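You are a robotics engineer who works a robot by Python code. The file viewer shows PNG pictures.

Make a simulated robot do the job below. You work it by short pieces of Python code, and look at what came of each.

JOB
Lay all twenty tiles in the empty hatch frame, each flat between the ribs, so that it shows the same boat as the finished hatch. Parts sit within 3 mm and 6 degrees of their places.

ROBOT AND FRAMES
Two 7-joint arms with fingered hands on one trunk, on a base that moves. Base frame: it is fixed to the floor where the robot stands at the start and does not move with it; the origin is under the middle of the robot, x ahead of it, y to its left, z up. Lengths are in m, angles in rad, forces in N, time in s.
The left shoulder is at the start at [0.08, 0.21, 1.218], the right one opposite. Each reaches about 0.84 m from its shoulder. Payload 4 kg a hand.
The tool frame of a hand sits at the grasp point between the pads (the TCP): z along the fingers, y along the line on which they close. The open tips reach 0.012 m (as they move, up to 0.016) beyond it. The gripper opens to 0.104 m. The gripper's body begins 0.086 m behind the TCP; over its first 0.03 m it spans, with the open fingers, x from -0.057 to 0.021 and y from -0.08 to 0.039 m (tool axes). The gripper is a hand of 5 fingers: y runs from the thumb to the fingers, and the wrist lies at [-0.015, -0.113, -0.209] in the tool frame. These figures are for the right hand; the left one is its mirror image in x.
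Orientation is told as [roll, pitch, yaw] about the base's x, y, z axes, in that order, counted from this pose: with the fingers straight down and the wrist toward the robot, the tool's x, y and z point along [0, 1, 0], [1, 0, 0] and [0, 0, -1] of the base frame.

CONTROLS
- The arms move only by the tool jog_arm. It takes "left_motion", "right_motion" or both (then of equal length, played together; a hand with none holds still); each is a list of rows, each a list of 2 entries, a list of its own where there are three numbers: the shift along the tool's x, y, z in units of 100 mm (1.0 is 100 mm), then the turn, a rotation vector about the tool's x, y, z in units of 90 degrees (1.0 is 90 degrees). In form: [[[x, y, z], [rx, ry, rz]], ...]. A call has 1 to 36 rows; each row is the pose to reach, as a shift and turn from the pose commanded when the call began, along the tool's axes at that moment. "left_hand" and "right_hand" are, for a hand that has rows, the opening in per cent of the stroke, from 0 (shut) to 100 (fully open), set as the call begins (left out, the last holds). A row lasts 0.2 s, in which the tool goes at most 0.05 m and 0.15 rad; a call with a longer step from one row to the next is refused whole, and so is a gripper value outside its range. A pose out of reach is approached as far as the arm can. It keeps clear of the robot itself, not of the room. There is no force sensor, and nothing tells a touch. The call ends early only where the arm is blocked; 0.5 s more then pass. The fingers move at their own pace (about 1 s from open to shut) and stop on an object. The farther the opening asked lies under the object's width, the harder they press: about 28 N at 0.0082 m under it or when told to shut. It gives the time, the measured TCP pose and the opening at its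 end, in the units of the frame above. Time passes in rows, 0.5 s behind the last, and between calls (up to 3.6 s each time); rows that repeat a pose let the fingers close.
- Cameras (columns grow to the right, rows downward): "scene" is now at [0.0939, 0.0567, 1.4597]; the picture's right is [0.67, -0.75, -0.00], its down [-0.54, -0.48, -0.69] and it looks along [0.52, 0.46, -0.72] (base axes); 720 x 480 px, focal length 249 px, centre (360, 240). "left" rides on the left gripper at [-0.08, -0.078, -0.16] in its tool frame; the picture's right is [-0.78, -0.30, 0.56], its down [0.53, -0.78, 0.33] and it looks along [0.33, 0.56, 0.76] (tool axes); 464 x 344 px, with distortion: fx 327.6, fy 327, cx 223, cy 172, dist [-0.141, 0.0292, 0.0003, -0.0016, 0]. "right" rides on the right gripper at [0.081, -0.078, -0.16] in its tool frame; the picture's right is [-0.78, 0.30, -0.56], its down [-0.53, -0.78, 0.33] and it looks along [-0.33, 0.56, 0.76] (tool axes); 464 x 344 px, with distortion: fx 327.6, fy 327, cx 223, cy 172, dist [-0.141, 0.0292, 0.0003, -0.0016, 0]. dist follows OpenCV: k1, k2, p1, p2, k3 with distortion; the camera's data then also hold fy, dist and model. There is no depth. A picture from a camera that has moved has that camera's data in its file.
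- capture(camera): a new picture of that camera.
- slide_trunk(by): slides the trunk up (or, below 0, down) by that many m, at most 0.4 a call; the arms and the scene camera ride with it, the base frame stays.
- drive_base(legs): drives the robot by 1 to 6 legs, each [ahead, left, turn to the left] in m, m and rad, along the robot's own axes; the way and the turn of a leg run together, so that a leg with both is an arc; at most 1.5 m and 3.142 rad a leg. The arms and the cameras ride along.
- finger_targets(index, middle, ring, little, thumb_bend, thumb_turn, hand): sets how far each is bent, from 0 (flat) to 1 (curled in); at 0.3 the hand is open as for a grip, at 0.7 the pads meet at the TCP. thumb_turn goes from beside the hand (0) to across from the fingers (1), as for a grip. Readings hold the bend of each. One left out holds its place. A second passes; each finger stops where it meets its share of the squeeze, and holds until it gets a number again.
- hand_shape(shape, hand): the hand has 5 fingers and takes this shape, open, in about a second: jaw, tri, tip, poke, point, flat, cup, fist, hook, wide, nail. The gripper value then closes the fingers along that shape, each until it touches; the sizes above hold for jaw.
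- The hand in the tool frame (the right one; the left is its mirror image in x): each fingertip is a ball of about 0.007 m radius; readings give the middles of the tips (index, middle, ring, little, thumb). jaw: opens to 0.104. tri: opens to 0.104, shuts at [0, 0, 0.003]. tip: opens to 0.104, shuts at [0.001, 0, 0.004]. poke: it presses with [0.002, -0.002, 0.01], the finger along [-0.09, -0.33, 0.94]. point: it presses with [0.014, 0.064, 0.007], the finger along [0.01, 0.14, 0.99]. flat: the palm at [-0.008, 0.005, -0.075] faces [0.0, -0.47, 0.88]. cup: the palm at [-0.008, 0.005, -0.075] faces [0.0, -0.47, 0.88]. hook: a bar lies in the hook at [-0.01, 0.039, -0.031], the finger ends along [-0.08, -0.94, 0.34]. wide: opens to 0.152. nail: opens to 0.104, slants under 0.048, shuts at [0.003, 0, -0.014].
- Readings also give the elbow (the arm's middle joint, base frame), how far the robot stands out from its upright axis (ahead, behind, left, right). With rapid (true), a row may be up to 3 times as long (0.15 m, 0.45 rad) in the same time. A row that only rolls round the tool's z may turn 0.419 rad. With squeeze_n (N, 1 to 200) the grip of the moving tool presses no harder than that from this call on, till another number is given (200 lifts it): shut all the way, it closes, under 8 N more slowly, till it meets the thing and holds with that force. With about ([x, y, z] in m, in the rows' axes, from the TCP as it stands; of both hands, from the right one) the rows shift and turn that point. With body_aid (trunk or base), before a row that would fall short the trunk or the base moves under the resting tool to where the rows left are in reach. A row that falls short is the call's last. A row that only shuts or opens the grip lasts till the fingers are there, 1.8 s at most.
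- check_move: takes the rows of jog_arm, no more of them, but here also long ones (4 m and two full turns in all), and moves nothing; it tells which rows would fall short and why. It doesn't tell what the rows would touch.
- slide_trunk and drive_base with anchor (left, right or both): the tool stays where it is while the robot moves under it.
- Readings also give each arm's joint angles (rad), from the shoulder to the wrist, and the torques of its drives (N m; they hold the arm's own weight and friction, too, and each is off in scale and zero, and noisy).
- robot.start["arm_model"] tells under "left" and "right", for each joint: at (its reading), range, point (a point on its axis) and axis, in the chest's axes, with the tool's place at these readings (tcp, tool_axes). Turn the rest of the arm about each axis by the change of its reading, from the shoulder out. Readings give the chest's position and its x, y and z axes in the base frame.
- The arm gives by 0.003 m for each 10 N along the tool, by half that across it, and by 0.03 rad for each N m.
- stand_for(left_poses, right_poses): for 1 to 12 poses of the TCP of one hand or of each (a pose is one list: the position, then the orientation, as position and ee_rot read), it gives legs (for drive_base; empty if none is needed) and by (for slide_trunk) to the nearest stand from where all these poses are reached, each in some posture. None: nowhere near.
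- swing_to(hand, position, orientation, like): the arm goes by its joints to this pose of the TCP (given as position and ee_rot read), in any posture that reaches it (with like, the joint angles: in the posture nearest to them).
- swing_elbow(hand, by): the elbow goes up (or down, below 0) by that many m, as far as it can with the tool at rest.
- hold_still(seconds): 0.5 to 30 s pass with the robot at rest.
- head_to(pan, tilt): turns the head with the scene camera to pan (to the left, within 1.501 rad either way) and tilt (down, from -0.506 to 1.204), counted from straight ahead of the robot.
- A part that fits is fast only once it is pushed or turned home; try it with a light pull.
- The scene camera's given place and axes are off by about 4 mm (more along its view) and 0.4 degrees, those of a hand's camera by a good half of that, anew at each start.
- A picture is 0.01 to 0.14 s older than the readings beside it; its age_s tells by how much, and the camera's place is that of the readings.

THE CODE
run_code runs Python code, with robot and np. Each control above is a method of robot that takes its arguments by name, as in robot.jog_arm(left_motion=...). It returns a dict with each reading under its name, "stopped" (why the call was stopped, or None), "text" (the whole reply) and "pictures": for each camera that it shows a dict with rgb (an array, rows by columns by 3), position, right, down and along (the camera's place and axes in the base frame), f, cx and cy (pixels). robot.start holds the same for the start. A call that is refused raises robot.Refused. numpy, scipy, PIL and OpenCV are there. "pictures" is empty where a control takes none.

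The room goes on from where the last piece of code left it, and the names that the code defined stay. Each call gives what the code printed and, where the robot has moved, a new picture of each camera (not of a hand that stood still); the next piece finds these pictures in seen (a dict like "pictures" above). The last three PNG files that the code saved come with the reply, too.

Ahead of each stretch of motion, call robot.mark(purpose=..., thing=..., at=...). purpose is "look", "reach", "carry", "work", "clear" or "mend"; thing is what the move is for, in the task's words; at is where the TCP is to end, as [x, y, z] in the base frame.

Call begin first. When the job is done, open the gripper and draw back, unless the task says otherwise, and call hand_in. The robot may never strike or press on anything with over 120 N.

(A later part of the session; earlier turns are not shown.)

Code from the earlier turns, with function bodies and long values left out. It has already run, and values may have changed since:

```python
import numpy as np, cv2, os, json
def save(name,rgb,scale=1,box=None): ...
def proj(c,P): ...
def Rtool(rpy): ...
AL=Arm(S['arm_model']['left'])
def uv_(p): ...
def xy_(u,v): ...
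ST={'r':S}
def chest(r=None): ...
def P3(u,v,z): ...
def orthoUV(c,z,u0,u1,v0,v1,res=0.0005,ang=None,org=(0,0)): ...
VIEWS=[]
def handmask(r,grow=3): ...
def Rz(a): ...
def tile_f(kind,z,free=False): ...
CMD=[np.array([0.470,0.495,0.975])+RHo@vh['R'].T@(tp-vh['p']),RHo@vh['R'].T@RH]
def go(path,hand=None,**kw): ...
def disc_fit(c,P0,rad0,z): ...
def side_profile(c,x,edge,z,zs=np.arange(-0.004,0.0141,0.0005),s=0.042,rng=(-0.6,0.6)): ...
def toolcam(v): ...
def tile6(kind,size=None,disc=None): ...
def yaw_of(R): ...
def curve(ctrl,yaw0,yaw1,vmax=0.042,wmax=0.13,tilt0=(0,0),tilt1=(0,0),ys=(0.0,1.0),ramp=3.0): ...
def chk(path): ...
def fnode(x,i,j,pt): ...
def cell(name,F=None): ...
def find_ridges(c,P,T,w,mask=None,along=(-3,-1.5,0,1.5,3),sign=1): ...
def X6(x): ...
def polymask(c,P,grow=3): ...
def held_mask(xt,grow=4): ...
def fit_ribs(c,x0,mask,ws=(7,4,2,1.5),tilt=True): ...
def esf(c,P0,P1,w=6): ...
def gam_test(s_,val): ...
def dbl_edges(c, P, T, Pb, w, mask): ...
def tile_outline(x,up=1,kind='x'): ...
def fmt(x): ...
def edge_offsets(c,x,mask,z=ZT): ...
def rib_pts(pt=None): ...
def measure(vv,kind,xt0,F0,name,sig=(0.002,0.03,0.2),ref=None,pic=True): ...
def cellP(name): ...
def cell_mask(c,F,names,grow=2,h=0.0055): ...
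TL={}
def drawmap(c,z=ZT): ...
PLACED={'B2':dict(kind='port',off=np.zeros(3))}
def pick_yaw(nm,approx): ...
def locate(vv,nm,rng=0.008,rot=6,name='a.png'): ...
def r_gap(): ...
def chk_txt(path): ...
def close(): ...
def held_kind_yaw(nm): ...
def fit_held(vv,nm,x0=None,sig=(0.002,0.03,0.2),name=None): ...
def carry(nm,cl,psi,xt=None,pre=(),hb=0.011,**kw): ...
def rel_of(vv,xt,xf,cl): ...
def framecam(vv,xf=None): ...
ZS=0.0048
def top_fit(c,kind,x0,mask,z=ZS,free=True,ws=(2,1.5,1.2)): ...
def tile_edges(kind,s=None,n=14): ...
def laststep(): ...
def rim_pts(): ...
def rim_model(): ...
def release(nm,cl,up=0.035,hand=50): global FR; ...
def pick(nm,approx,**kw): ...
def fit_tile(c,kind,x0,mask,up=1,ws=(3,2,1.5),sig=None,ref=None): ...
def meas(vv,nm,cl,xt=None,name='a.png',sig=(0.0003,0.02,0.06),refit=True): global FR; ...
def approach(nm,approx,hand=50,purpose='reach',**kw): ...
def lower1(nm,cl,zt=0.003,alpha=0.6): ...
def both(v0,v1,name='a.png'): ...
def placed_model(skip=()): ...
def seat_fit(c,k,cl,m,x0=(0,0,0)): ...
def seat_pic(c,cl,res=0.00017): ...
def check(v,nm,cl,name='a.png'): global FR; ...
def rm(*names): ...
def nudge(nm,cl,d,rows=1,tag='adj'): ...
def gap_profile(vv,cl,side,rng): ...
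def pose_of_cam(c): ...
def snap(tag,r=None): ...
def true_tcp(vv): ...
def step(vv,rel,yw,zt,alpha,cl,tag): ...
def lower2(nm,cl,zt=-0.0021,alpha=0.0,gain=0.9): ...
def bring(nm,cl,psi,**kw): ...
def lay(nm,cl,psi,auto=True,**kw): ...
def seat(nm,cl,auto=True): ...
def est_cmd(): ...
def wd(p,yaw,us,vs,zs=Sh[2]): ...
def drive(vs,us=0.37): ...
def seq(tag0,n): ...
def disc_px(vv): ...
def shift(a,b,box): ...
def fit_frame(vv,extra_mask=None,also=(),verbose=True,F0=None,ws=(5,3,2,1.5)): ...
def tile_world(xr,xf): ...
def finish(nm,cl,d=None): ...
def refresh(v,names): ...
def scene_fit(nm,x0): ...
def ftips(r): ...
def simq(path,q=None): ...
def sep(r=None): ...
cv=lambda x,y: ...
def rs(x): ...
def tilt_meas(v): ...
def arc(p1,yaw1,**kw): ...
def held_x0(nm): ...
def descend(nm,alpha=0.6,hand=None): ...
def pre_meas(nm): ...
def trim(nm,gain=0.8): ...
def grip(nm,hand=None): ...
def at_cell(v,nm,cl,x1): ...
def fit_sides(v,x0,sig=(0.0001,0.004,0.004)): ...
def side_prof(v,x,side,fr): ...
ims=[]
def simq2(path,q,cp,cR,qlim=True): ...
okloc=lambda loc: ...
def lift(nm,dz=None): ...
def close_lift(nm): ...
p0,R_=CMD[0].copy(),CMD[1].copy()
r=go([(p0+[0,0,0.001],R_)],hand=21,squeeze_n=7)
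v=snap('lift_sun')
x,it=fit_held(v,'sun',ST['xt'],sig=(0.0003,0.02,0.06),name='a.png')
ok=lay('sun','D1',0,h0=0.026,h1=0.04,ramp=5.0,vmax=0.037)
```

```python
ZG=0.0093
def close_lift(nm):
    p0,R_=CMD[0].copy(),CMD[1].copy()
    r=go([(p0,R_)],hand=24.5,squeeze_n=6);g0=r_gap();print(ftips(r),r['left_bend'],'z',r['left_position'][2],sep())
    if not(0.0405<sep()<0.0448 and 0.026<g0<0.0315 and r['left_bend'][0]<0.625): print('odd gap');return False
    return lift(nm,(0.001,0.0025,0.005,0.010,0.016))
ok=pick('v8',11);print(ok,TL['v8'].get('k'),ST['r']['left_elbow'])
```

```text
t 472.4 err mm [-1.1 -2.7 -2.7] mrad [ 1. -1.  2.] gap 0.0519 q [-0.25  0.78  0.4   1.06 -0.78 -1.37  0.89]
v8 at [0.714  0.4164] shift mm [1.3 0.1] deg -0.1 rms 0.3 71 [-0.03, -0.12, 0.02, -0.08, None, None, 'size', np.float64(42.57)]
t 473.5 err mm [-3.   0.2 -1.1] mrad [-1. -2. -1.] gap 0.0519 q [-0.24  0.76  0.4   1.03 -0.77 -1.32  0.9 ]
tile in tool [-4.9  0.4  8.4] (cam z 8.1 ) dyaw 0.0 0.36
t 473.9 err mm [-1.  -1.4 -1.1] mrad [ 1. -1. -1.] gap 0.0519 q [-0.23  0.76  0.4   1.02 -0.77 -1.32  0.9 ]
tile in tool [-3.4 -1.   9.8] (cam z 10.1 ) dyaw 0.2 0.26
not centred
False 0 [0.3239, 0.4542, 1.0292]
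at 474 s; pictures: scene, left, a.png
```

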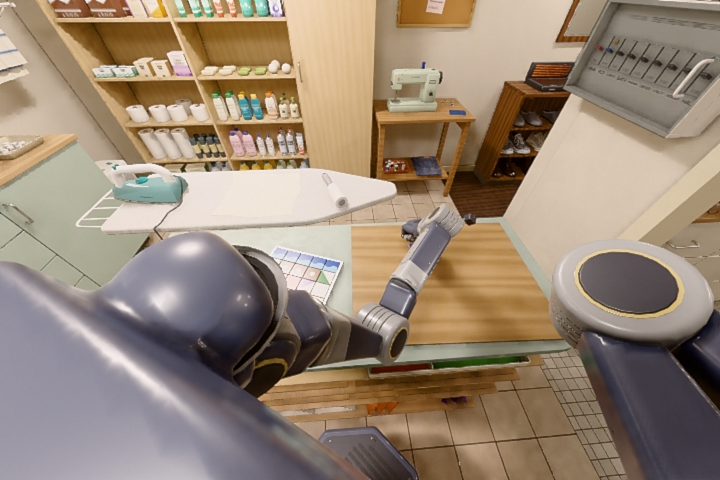

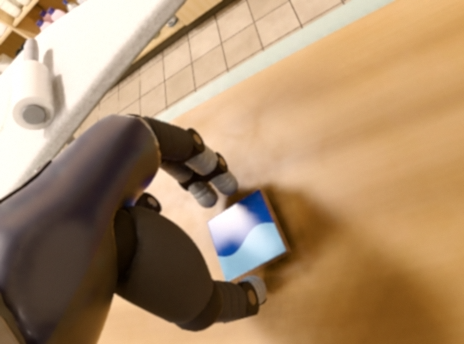

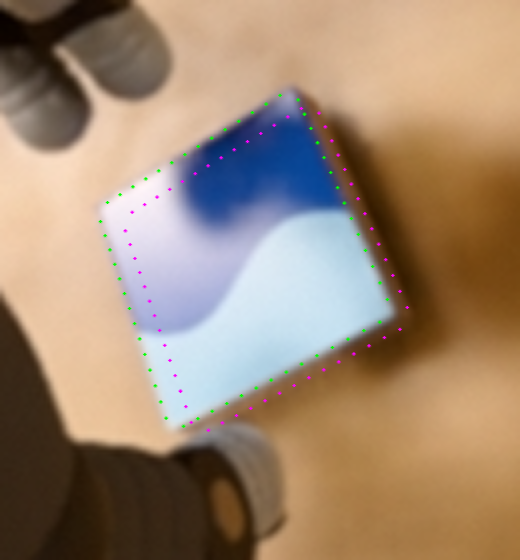

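```python
ok=close_lift('v8');print(ok,sep())
```

```text
t 475.0 err mm [-0.8 -1.7 -0.7] mrad [-1. -2. -1.] gap 0.0297 q [-0.23  0.76  0.4   1.02 -0.78 -1.32  0.9 ]
[[-9.0, 19.3, 2.0], [8.0, 23.2, 3.9], [-0.7, -21.4, 2.5]] [0.6, 0.58, 0.98, 0.99, 0.59, 1.0] z 0.8874 0.042649999999999993
t 476.5 err mm [-2.7 -0.3 -1.7] mrad [ 2. -3. -1.] gap 0.0297 q [-0.23  0.78  0.39  1.05 -0.77 -1.36  0.88]
gap 0.0297 -> 0.0297 [[-9.0, 19.3, 2.0], [8.0, 22.1, 3.5], [-0.7, -21.4, 2.5]] [0.6, 0.58, 1.0, 1.0, 0.59, 1.0]
held xyz [-3.47 -2.55 11.3 ] yaw,tx,ty [ 0.5   0.05 -0.27] 0.37 50 [-0.38, -0.05, 0.02, -0.02, None, None, 'size', np.float64(42.36)]
True 0.0421
at 477 s; pictures: scene, left, a.png
```

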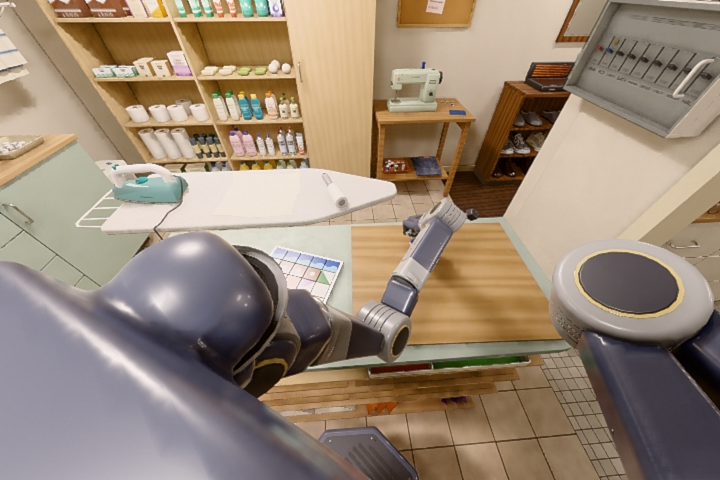

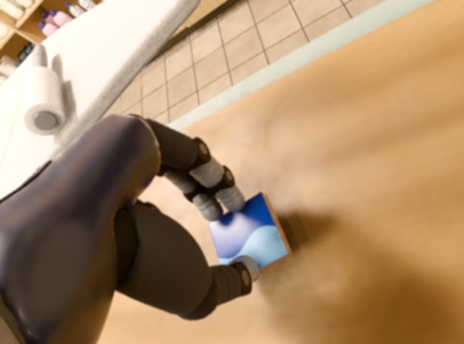

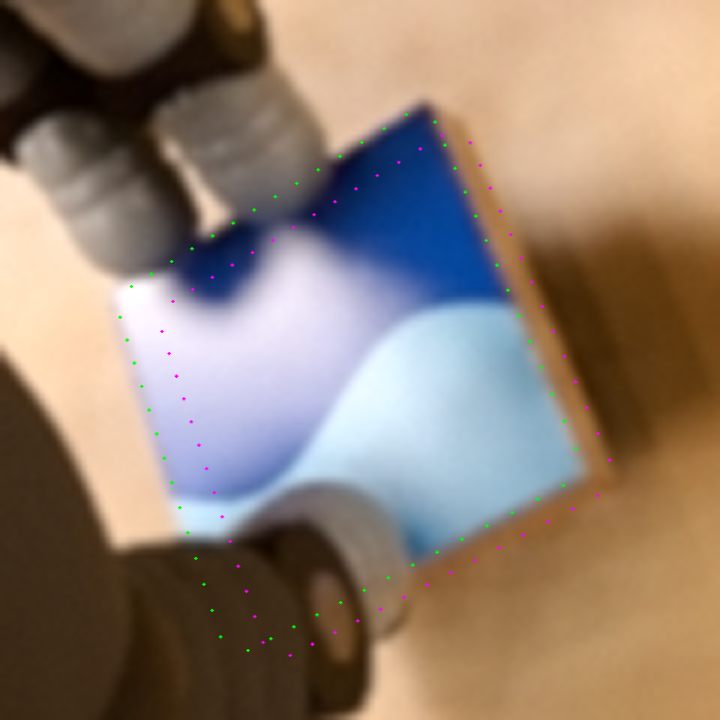

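```python
ok=lay('v8','A3',0,h0=0.026,h1=0.04,ramp=5.0,vmax=0.037);print(ok)
```

```text
t 482.3 err mm [ 0.4 -0.9  1.1] mrad [0. 5. 2.] gap 0.0294 q [ 1.31  0.74  0.84  1.28  0.09 -1.65 -1.3 ]
held xyz [-3.33 -2.67 11.27] yaw,tx,ty [ 0.69 -0.12 -0.67] 0.2 46 [-0.11, -0.14, 0.09, -0.02, None, None, 'size', np.float64(42.31)]
frame xyz [ 299.84 1002.94  870.  ] yaw,tx,ty [18.01  0.09 -0.17] 0.32 [0, 24, 197]
bottom centre rel. A3 [-0.78 -2.09 11.85] yaw 0.33 normal lean deg [0.3 0.3]
t 483.4 err mm [ 1.  -1.2 -1. ] mrad [ 3. -0. -3.] gap 0.0294 q [ 1.32  0.74  0.84  1.25  0.1  -1.62 -1.32]
frame xyz [ 298.8  1002.98  870.56] yaw,tx,ty [17.95  0.12 -0.29] 0.32 [0, 24, 180]
bottom centre rel. A3 [ 0.69 -0.35  2.81] yaw -0.14 normal lean deg [0.1 0.3]
step cmd [ 1.   1.4 -8.5] done [ 1.4  1.7 -9. ] err before [ 0.4 -1.2  0.5]
t 484.3 err mm [ 1.6 -0.4 -1. ] mrad [0. 2. 0.] gap 0.0294 q [ 1.32  0.73  0.84  1.24  0.1  -1.61 -1.32]
frame xyz [ 299.57 1002.53  870.71] yaw,tx,ty [17.96  0.09 -0.2 ] 0.3 [0, 25, 175]
bottom centre rel. A3 [-0.61  0.07 -2.23] yaw 0.0 normal lean deg [0.2 0.4]
step cmd [-0.6  0.3 -4.9] done [-1.3  0.5 -5. ] err before [ 0.8 -0.9  0. ]
t 486.3 err mm [-0.5  1.4 -0.6] mrad [0. 2. 0.] gap 0.0518 q [ 1.32  0.79  0.85  1.3   0.06 -1.7  -1.3 ]
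frame xyz [ 298.96 1002.84  869.68] yaw,tx,ty [18.02  0.07 -0.12] 0.27 [0, 35, 194]
A3 lies at [-0.02  0.13] mm 0.62 deg; rms 0.21 [-0.03, 0.05, -0.05, -0.0, None, None]
True
at 486 s; pictures: scene, left, b.png, a.png
```

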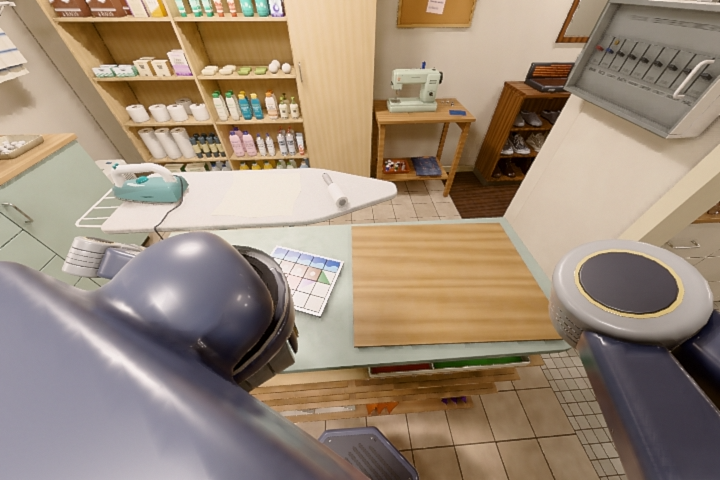

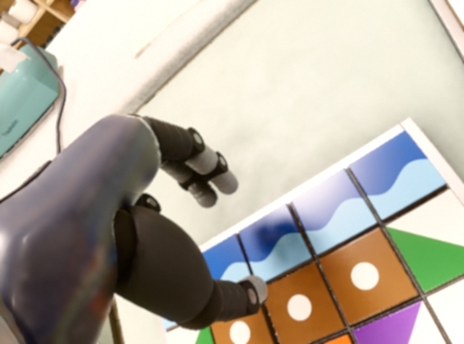

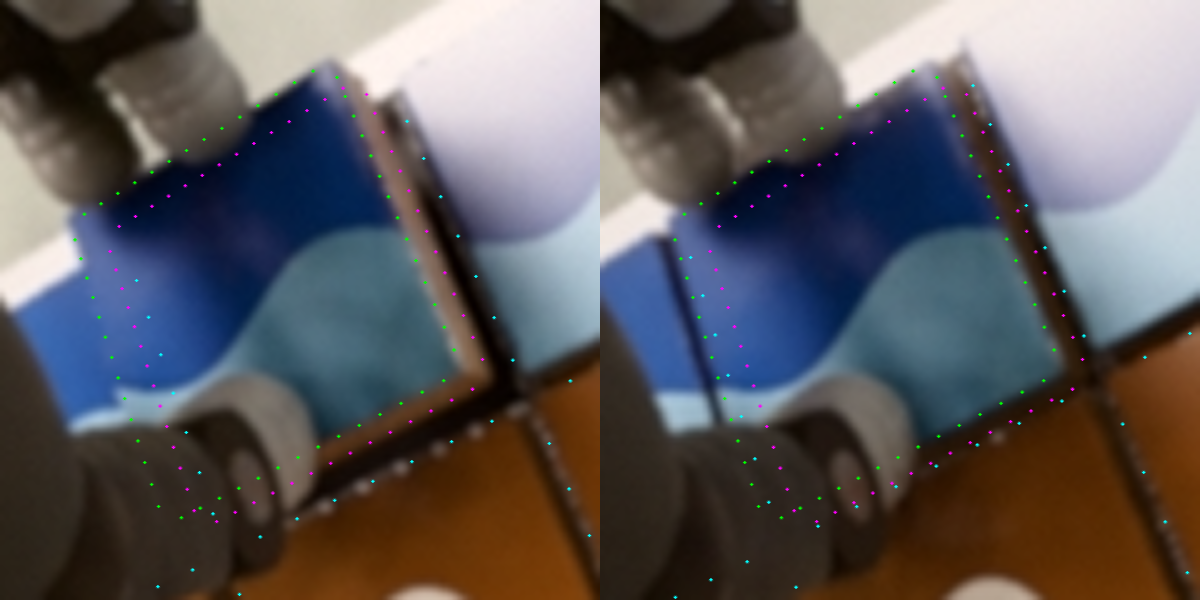

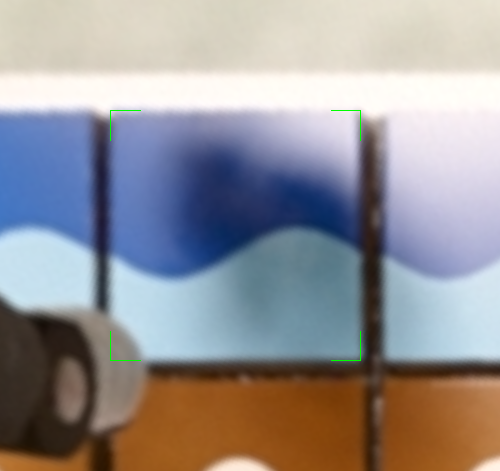

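```python
v=VIEWS[-1];tc=toolcam(v);Rf,tf=X6(v['xf'])
G=np.array([[a,b,0] for a in np.linspace(-0.1,0.1,5) for b in np.linspace(-0.123,0.123,6)])@Rf.T+tf
ro=dict(v['r']);ro['left_fingertips']=[[-0.009,0.059,0.003],[0.009,0.059,0.003],[0,0,0],[0,0,0],[0,-0.06,0.002]];hm=handmask(ro,4)
print('frame uv',uv_(tf[:2]))
C=[]
for u in np.arange(0.48,0.70,0.02):
  for vv_ in np.arange(0.68,0.98,0.02):
    for z in (1.0,1.03,1.06,1.09):
      for yaw in np.radians([18,38,58,78]):
        for pit in (0,-0.25,-0.5):
          R=Rtool([0,pit,yaw]);p=P3(u,vv_,z);L=(G-p)@R
          if ((L-tc['position'])@np.array(tc['along'])).min()<0.1: continue
          px=proj(tc,L)
          if px[:,0].min()<3 or px[:,0].max()>460 or px[:,1].min()<3 or px[:,1].max()>340: continue
          if hm[px[:,1].round().astype(int),px[:,0].round().astype(int)].any(): continue
          C.append((cv2.contourArea(cv2.convexHull(px.astype(np.float32))),u,vv_,z,yaw,pit))
C.sort(reverse=True);print(len(C));n=0
for a,u,vv_,z,yaw,pit in C[:400]:
    p=P3(u,vv_,z);path=arc(p,yaw,h0=0.05,h1=0.0,tilt1=(0,pit),ys=(0.1,1.0))
    Q,e=simq2(path,ST['r']['left_joint angles'],*chest());mg=np.minimum(Q-AL.lim[:,0],AL.lim[:,1]-Q).min()
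    if e<0.001 and mg>0.08:
        print(int(a),round(u,2),round(vv_,2),z,round(np.degrees(yaw)),pit,len(path),Q[-1].round(2),chk_txt(path));n+=1
        if n>7: break
```

```text
frame uv [[0.65206511 0.81845484]]
142
34513 0.52 0.78 1.0 58 -0.25 8 [ 1.15  0.47  1.4   2.18  0.37 -1.87 -1.02] every row is in reach
32314 0.56 0.72 1.0 78 -0.25 11 [-0.06  0.43  2.04  2.44 -0.06 -1.37 -0.44] every row is in reach
30209 0.56 0.72 1.03 78 -0.25 11 [ 0.15  0.16  1.69  2.48 -0.04 -1.57 -0.17] every row is in reach
29670 0.52 0.76 1.0 58 -0.5 8 [ 0.73  0.44  2.03  2.24  0.74 -1.74 -1.18] every row is in reach
27066 0.5 0.76 1.0 58 -0.5 8 [ 0.86  0.43  2.    2.22  0.78 -1.82 -1.21] every row is in reach
26077 0.52 0.74 1.03 58 -0.5 8 [ 0.78  0.47  1.98  2.35  0.73 -1.84 -1.11] every row is in reach
24698 0.48 0.76 1.0 58 -0.5 9 [ 1.01  0.43  1.95  2.21  0.81 -1.91 -1.24] every row is in reach
24171 0.5 0.74 1.0 58 -0.5 8 [ 0.74  0.46  2.16  2.28  0.8  -1.85 -1.25] every row is in reach
at 486 s; pictures: scene
```

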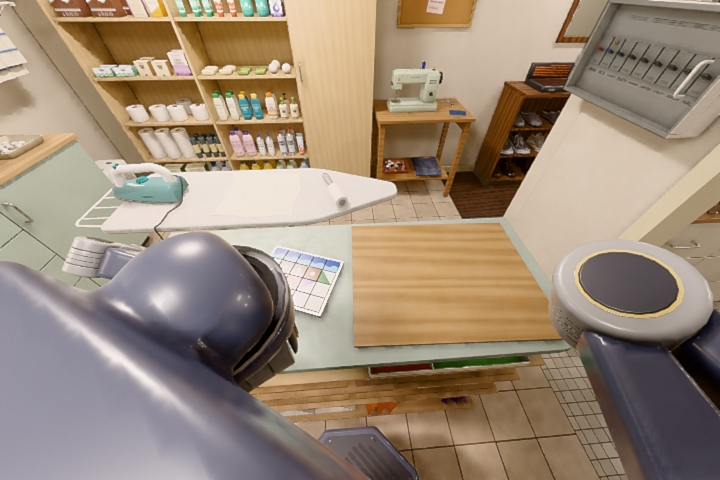

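```python
p=P3(0.52,0.78,1.0);yaw=np.radians(58);path=arc(p,yaw,h0=0.05,h1=0.0,tilt1=(0,-0.25),ys=(0.1,1.0))
cp,cR=chest();Q,e=simq2(path,ST['r']['left_joint angles'],cp,cR);El=np.array([cp+cR@AL.fk(q)[2][3] for q in Q]);print(np.c_[uv_(El[:,:2]),El[:,2]].round(3).tolist())
assert El[:,2].min()>0.955
robot.mark(purpose='clear',thing='hatch frame',at=p.tolist())
r=go(path,hand=100);ST['yaw']=yaw;v=snap('final');print(r['stopped'],r['left_finger_gap'],r['right_finger_gap'])
xf,inf=fit_frame(v);c=framecam(v)
save('a.png',orthoUV(c,ZS,-0.115,0.115,-0.14,0.14,0.0003,0,np.zeros(2)))
save('b.png',cv2.resize(v['c']['rgb'],None,fx=3,fy=3,interpolation=cv2.INTER_CUBIC))
```

```text
[[0.562, 0.559, 1.037], [0.564, 0.56, 1.04], [0.561, 0.555, 1.036], [0.553, 0.543, 1.025], [0.543, 0.531, 1.014], [0.532, 0.52, 1.005], [0.52, 0.509, 0.996], [0.512, 0.502, 0.991], [0.508, 0.498, 0.989]]
t 488.4 err mm [-1.   1.6  2.3] mrad [4. 1. 2.] gap 0.0963 q [ 1.18  0.47  1.39  2.18  0.38 -1.87 -1.02]
None 0.0963 0.1039
frame xyz [ 299.64 1002.29  871.79] yaw,tx,ty [18.    0.13 -0.15] 0.26 [0, 66, 630]
at 489 s; pictures: scene, left, a.png, b.png
```

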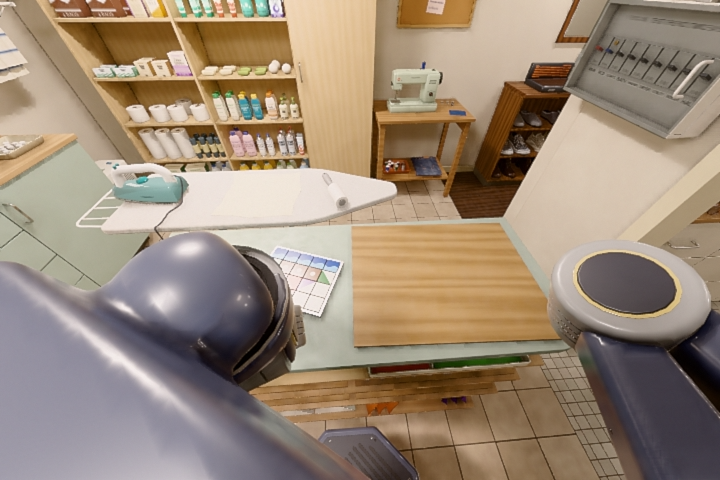

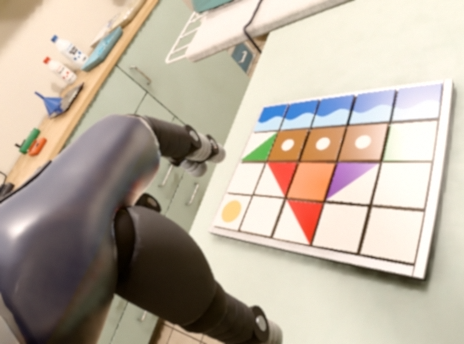

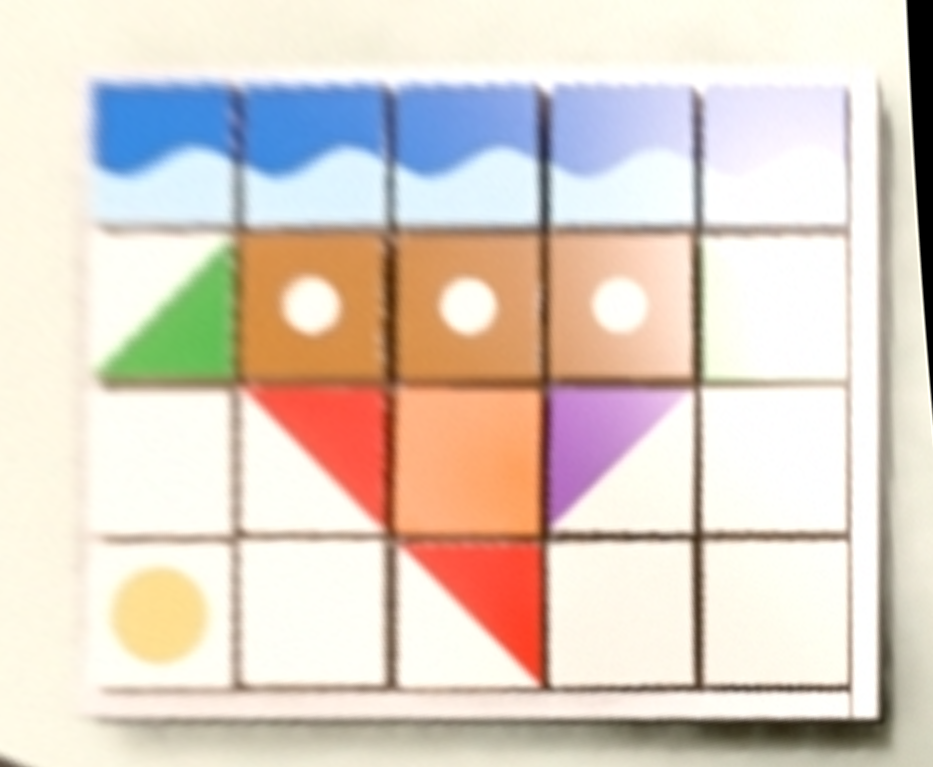

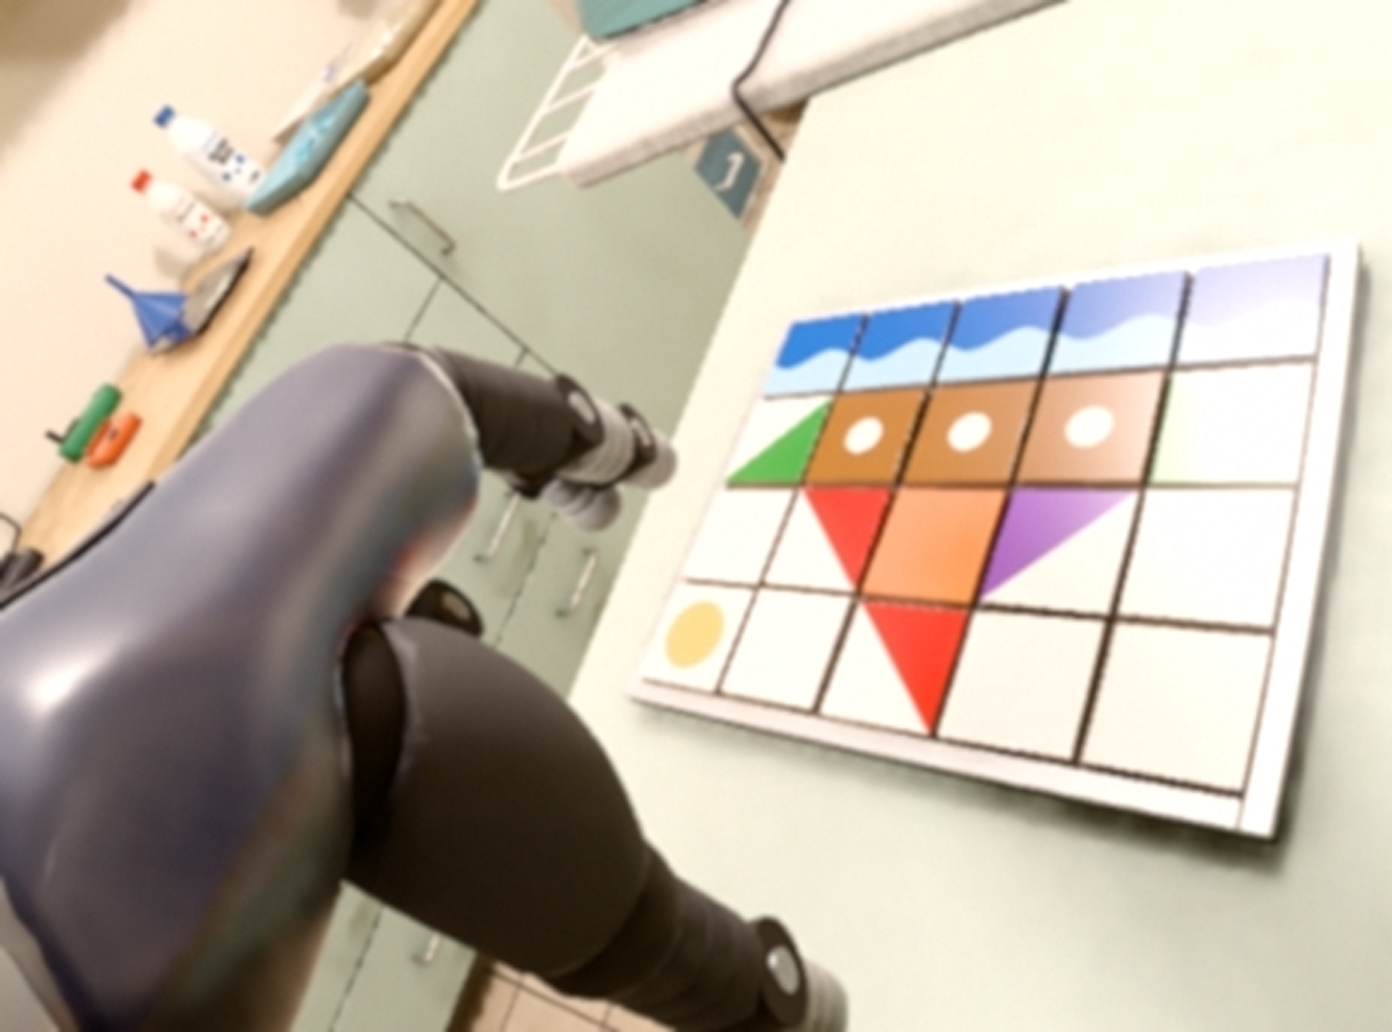

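```python
m=handmask(v['r'],1)
for row in 'ABCD':
    out=[]
    for j in range(1,6):
        cl=row+str(j);off,it=seat_fit(c,PLACED[cl]['kind'],cl,m);o0=PLACED[cl]['off']
        out.append(f"{cl}: {off[0]*1000:+.1f},{off[1]*1000:+.1f},{np.degrees(off[2]):+.1f} (then {o0[0]*1000:+.1f},{o0[1]*1000:+.1f})")
    print(' | '.join(out))
# finished hatch from stored hand pictures
pts=np.array([[*xy_(u,w),0.8756] for u in np.linspace(0.6,0.85,5) for w in np.linspace(0.4,0.62,5)]);S_=[]
for i,q in enumerate(VIEWS):
    cc_=q['c'];d=pts-np.array(cc_['position']);ok_=(d@np.array(cc_['along']))>0.75*np.linalg.norm(d,axis=1);px=proj(cc_,pts)
    ins=ok_&(px[:,0]>0)&(px[:,0]<463)&(px[:,1]>0)&(px[:,1]<343);hm_=handmask(q['r'],1)
    n=sum(1 for k in np.where(ins)[0] if not hm_[int(px[k,1]),int(px[k,0])]);S_.append((n,i,q['tag']))
S_.sort(reverse=True);print(S_[:6])
ims=[orthoUV(VIEWS[i]['c'],0.8756,0.55,0.9,0.34,0.69,0.0005) for _,i,_ in S_[:1]]
ims.append(orthoUV(robot.capture(camera='scene')['pictures']['scene'],0.8756,0.55,0.9,0.34,0.69,0.0005))
ims.append(orthoUV(v['c'],0.8756,0.48,0.83,0.64,0.99,0.0005))
save('a.png',np.hstack([i[:700,:700] for i in ims]))
```

```text
A1: +0.3,-0.6,-0.7 (then -0.4,-1.1) | A2: -0.4,-0.4,+0.5 (then -0.0,-0.6) | A3: -0.3,-0.1,+0.5 (then -0.0,+0.1) | A4: -0.2,-0.4,+0.4 (then -0.0,-0.6) | A5: -0.1,+0.0,+0.7 (then -0.2,-0.3)
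B1: +0.3,-0.4,+0.2 (then +0.5,-0.6) | B2: +0.4,+0.1,+0.4 (then +0.4,+0.5) | B3: +0.1,-0.5,+0.0 (then +0.1,-0.5) | B4: +0.3,-0.1,+0.1 (then +0.3,-0.1) | B5: -0.2,-0.1,+0.3 (then -0.5,-0.2)
C1: -0.5,+0.5,+0.3 (then -0.6,-0.0) | C2: +0.2,+0.1,-0.2 (then +0.4,+0.4) | C3: -0.3,-0.4,-0.6 (then -0.0,-0.6) | C4: +0.0,-0.4,-0.7 (then +0.2,-0.4) | C5: +0.2,-0.0,+0.2 (then +0.2,-0.0)
D1: -0.4,+0.4,+0.2 (then -0.3,-0.0) | D2: +0.4,+0.1,+0.2 (then +0.4,+0.1) | D3: -0.2,-0.4,+0.4 (then -0.1,-0.6) | D4: +0.2,-0.2,+0.7 (then +0.1,-0.3) | D5: +0.3,-0.4,+0.1 (then +0.4,-0.4)
Traceback (most recent call last):
  File "code176", line 12, in <module>
    ins=ok_&(px[:,0]>0)&(px[:,0]<463)&(px[:,1]>0)&(px[:,1]<343);hm_=handmask(q['r'],1)
                                                                    ~~~~~~~~^^^^^^^^^^
  File "code22", line 15, in handmask
    ft=np.array(r['left_fingertips']);t=tool2px(ft)
                ~^^^^^^^^^^^^^^^^^^^
TypeError: 'NoneType' object is not subscriptable
at 489 s; pictures: none, as the robot has not moved
```

```python
S_=[]
for i,q in enumerate(VIEWS):
    if not q.get('r'): continue
    cc_=q['c'];d=pts-np.array(cc_['position']);ok_=(d@np.array(cc_['along']))>0.75*np.linalg.norm(d,axis=1);px=proj(cc_,pts)
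    ins=ok_&(px[:,0]>0)&(px[:,0]<463)&(px[:,1]>0)&(px[:,1]<343);hm_=handmask(q['r'],1)
    n=sum(1 for k in np.where(ins)[0] if not hm_[int(px[k,1]),int(px[k,0])]);S_.append((n,i,q['tag']))
S_.sort(reverse=True);print(S_[:6],[q['tag'] for q in VIEWS[:6]])
ims=[orthoUV(VIEWS[i]['c'],0.8756,0.55,0.9,0.34,0.69,0.00058) for _,i,_ in S_[:1]]
ims.append(orthoUV(robot.capture(camera='scene')['pictures']['scene'],0.8756,0.55,0.9,0.34,0.69,0.00058))
ims.append(orthoUV(v['c'],0.8756,0.48,0.83,0.64,0.99,0.00058))
save('a.png',np.hstack([i[:600,:600] for i in ims]))
save('b.png',np.hstack([orthoUV(q['c'],0.8756,0.55,0.9,0.34,0.69,0.00058)[:600,:600] for q in VIEWS[:3]]))
```

```text
[(20, 84, 'lift_r4'), (20, 82, 'hov_r4'), (17, 83, 'pre_r4'), (7, 146, 'afterA5'), (6, 177, 'afterD5'), (6, 170, 'afterC5')] ['stand', 'way1', 'hover20', 'low20', 'low20b', 'touch1']
at 491 s; pictures: a.png, b.png
```

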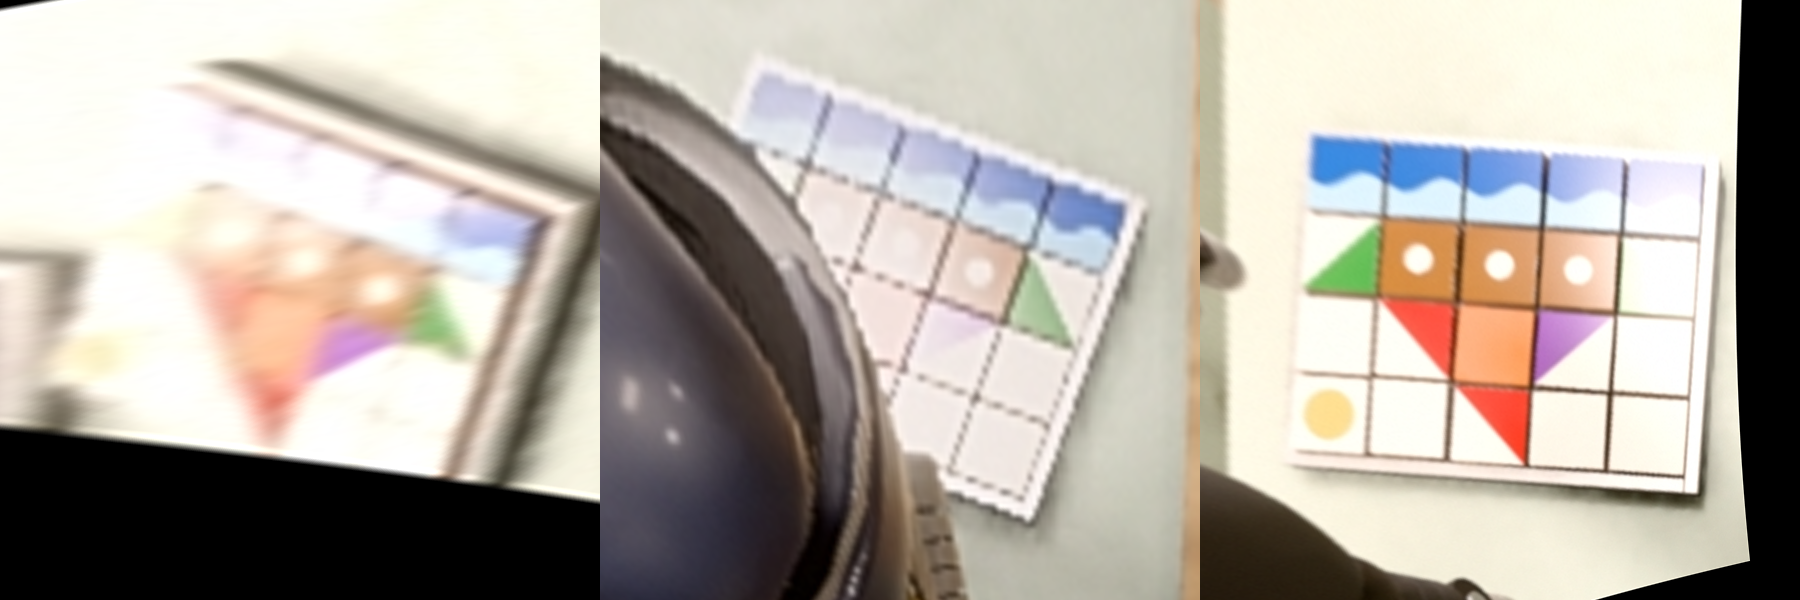

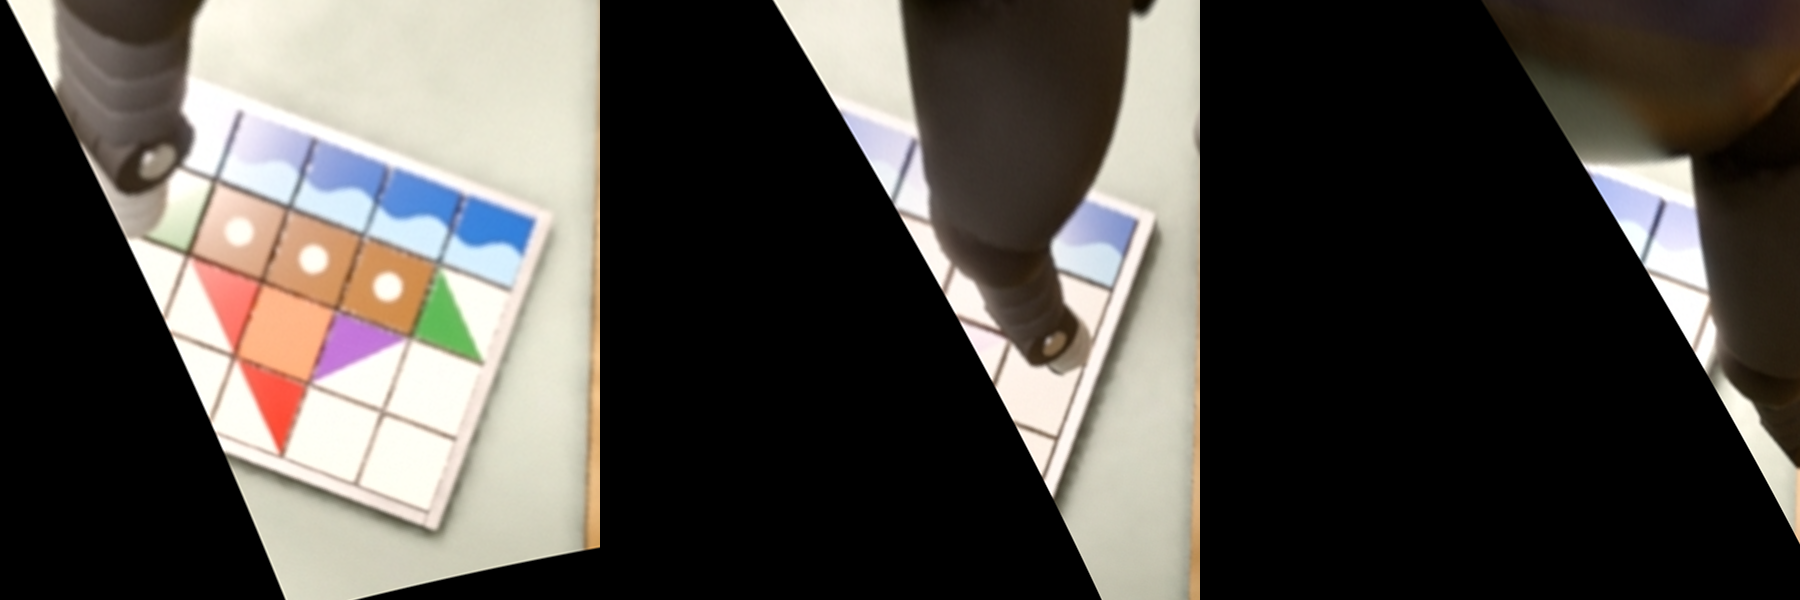

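Request:
hand_in()

```text
Handed in.
```

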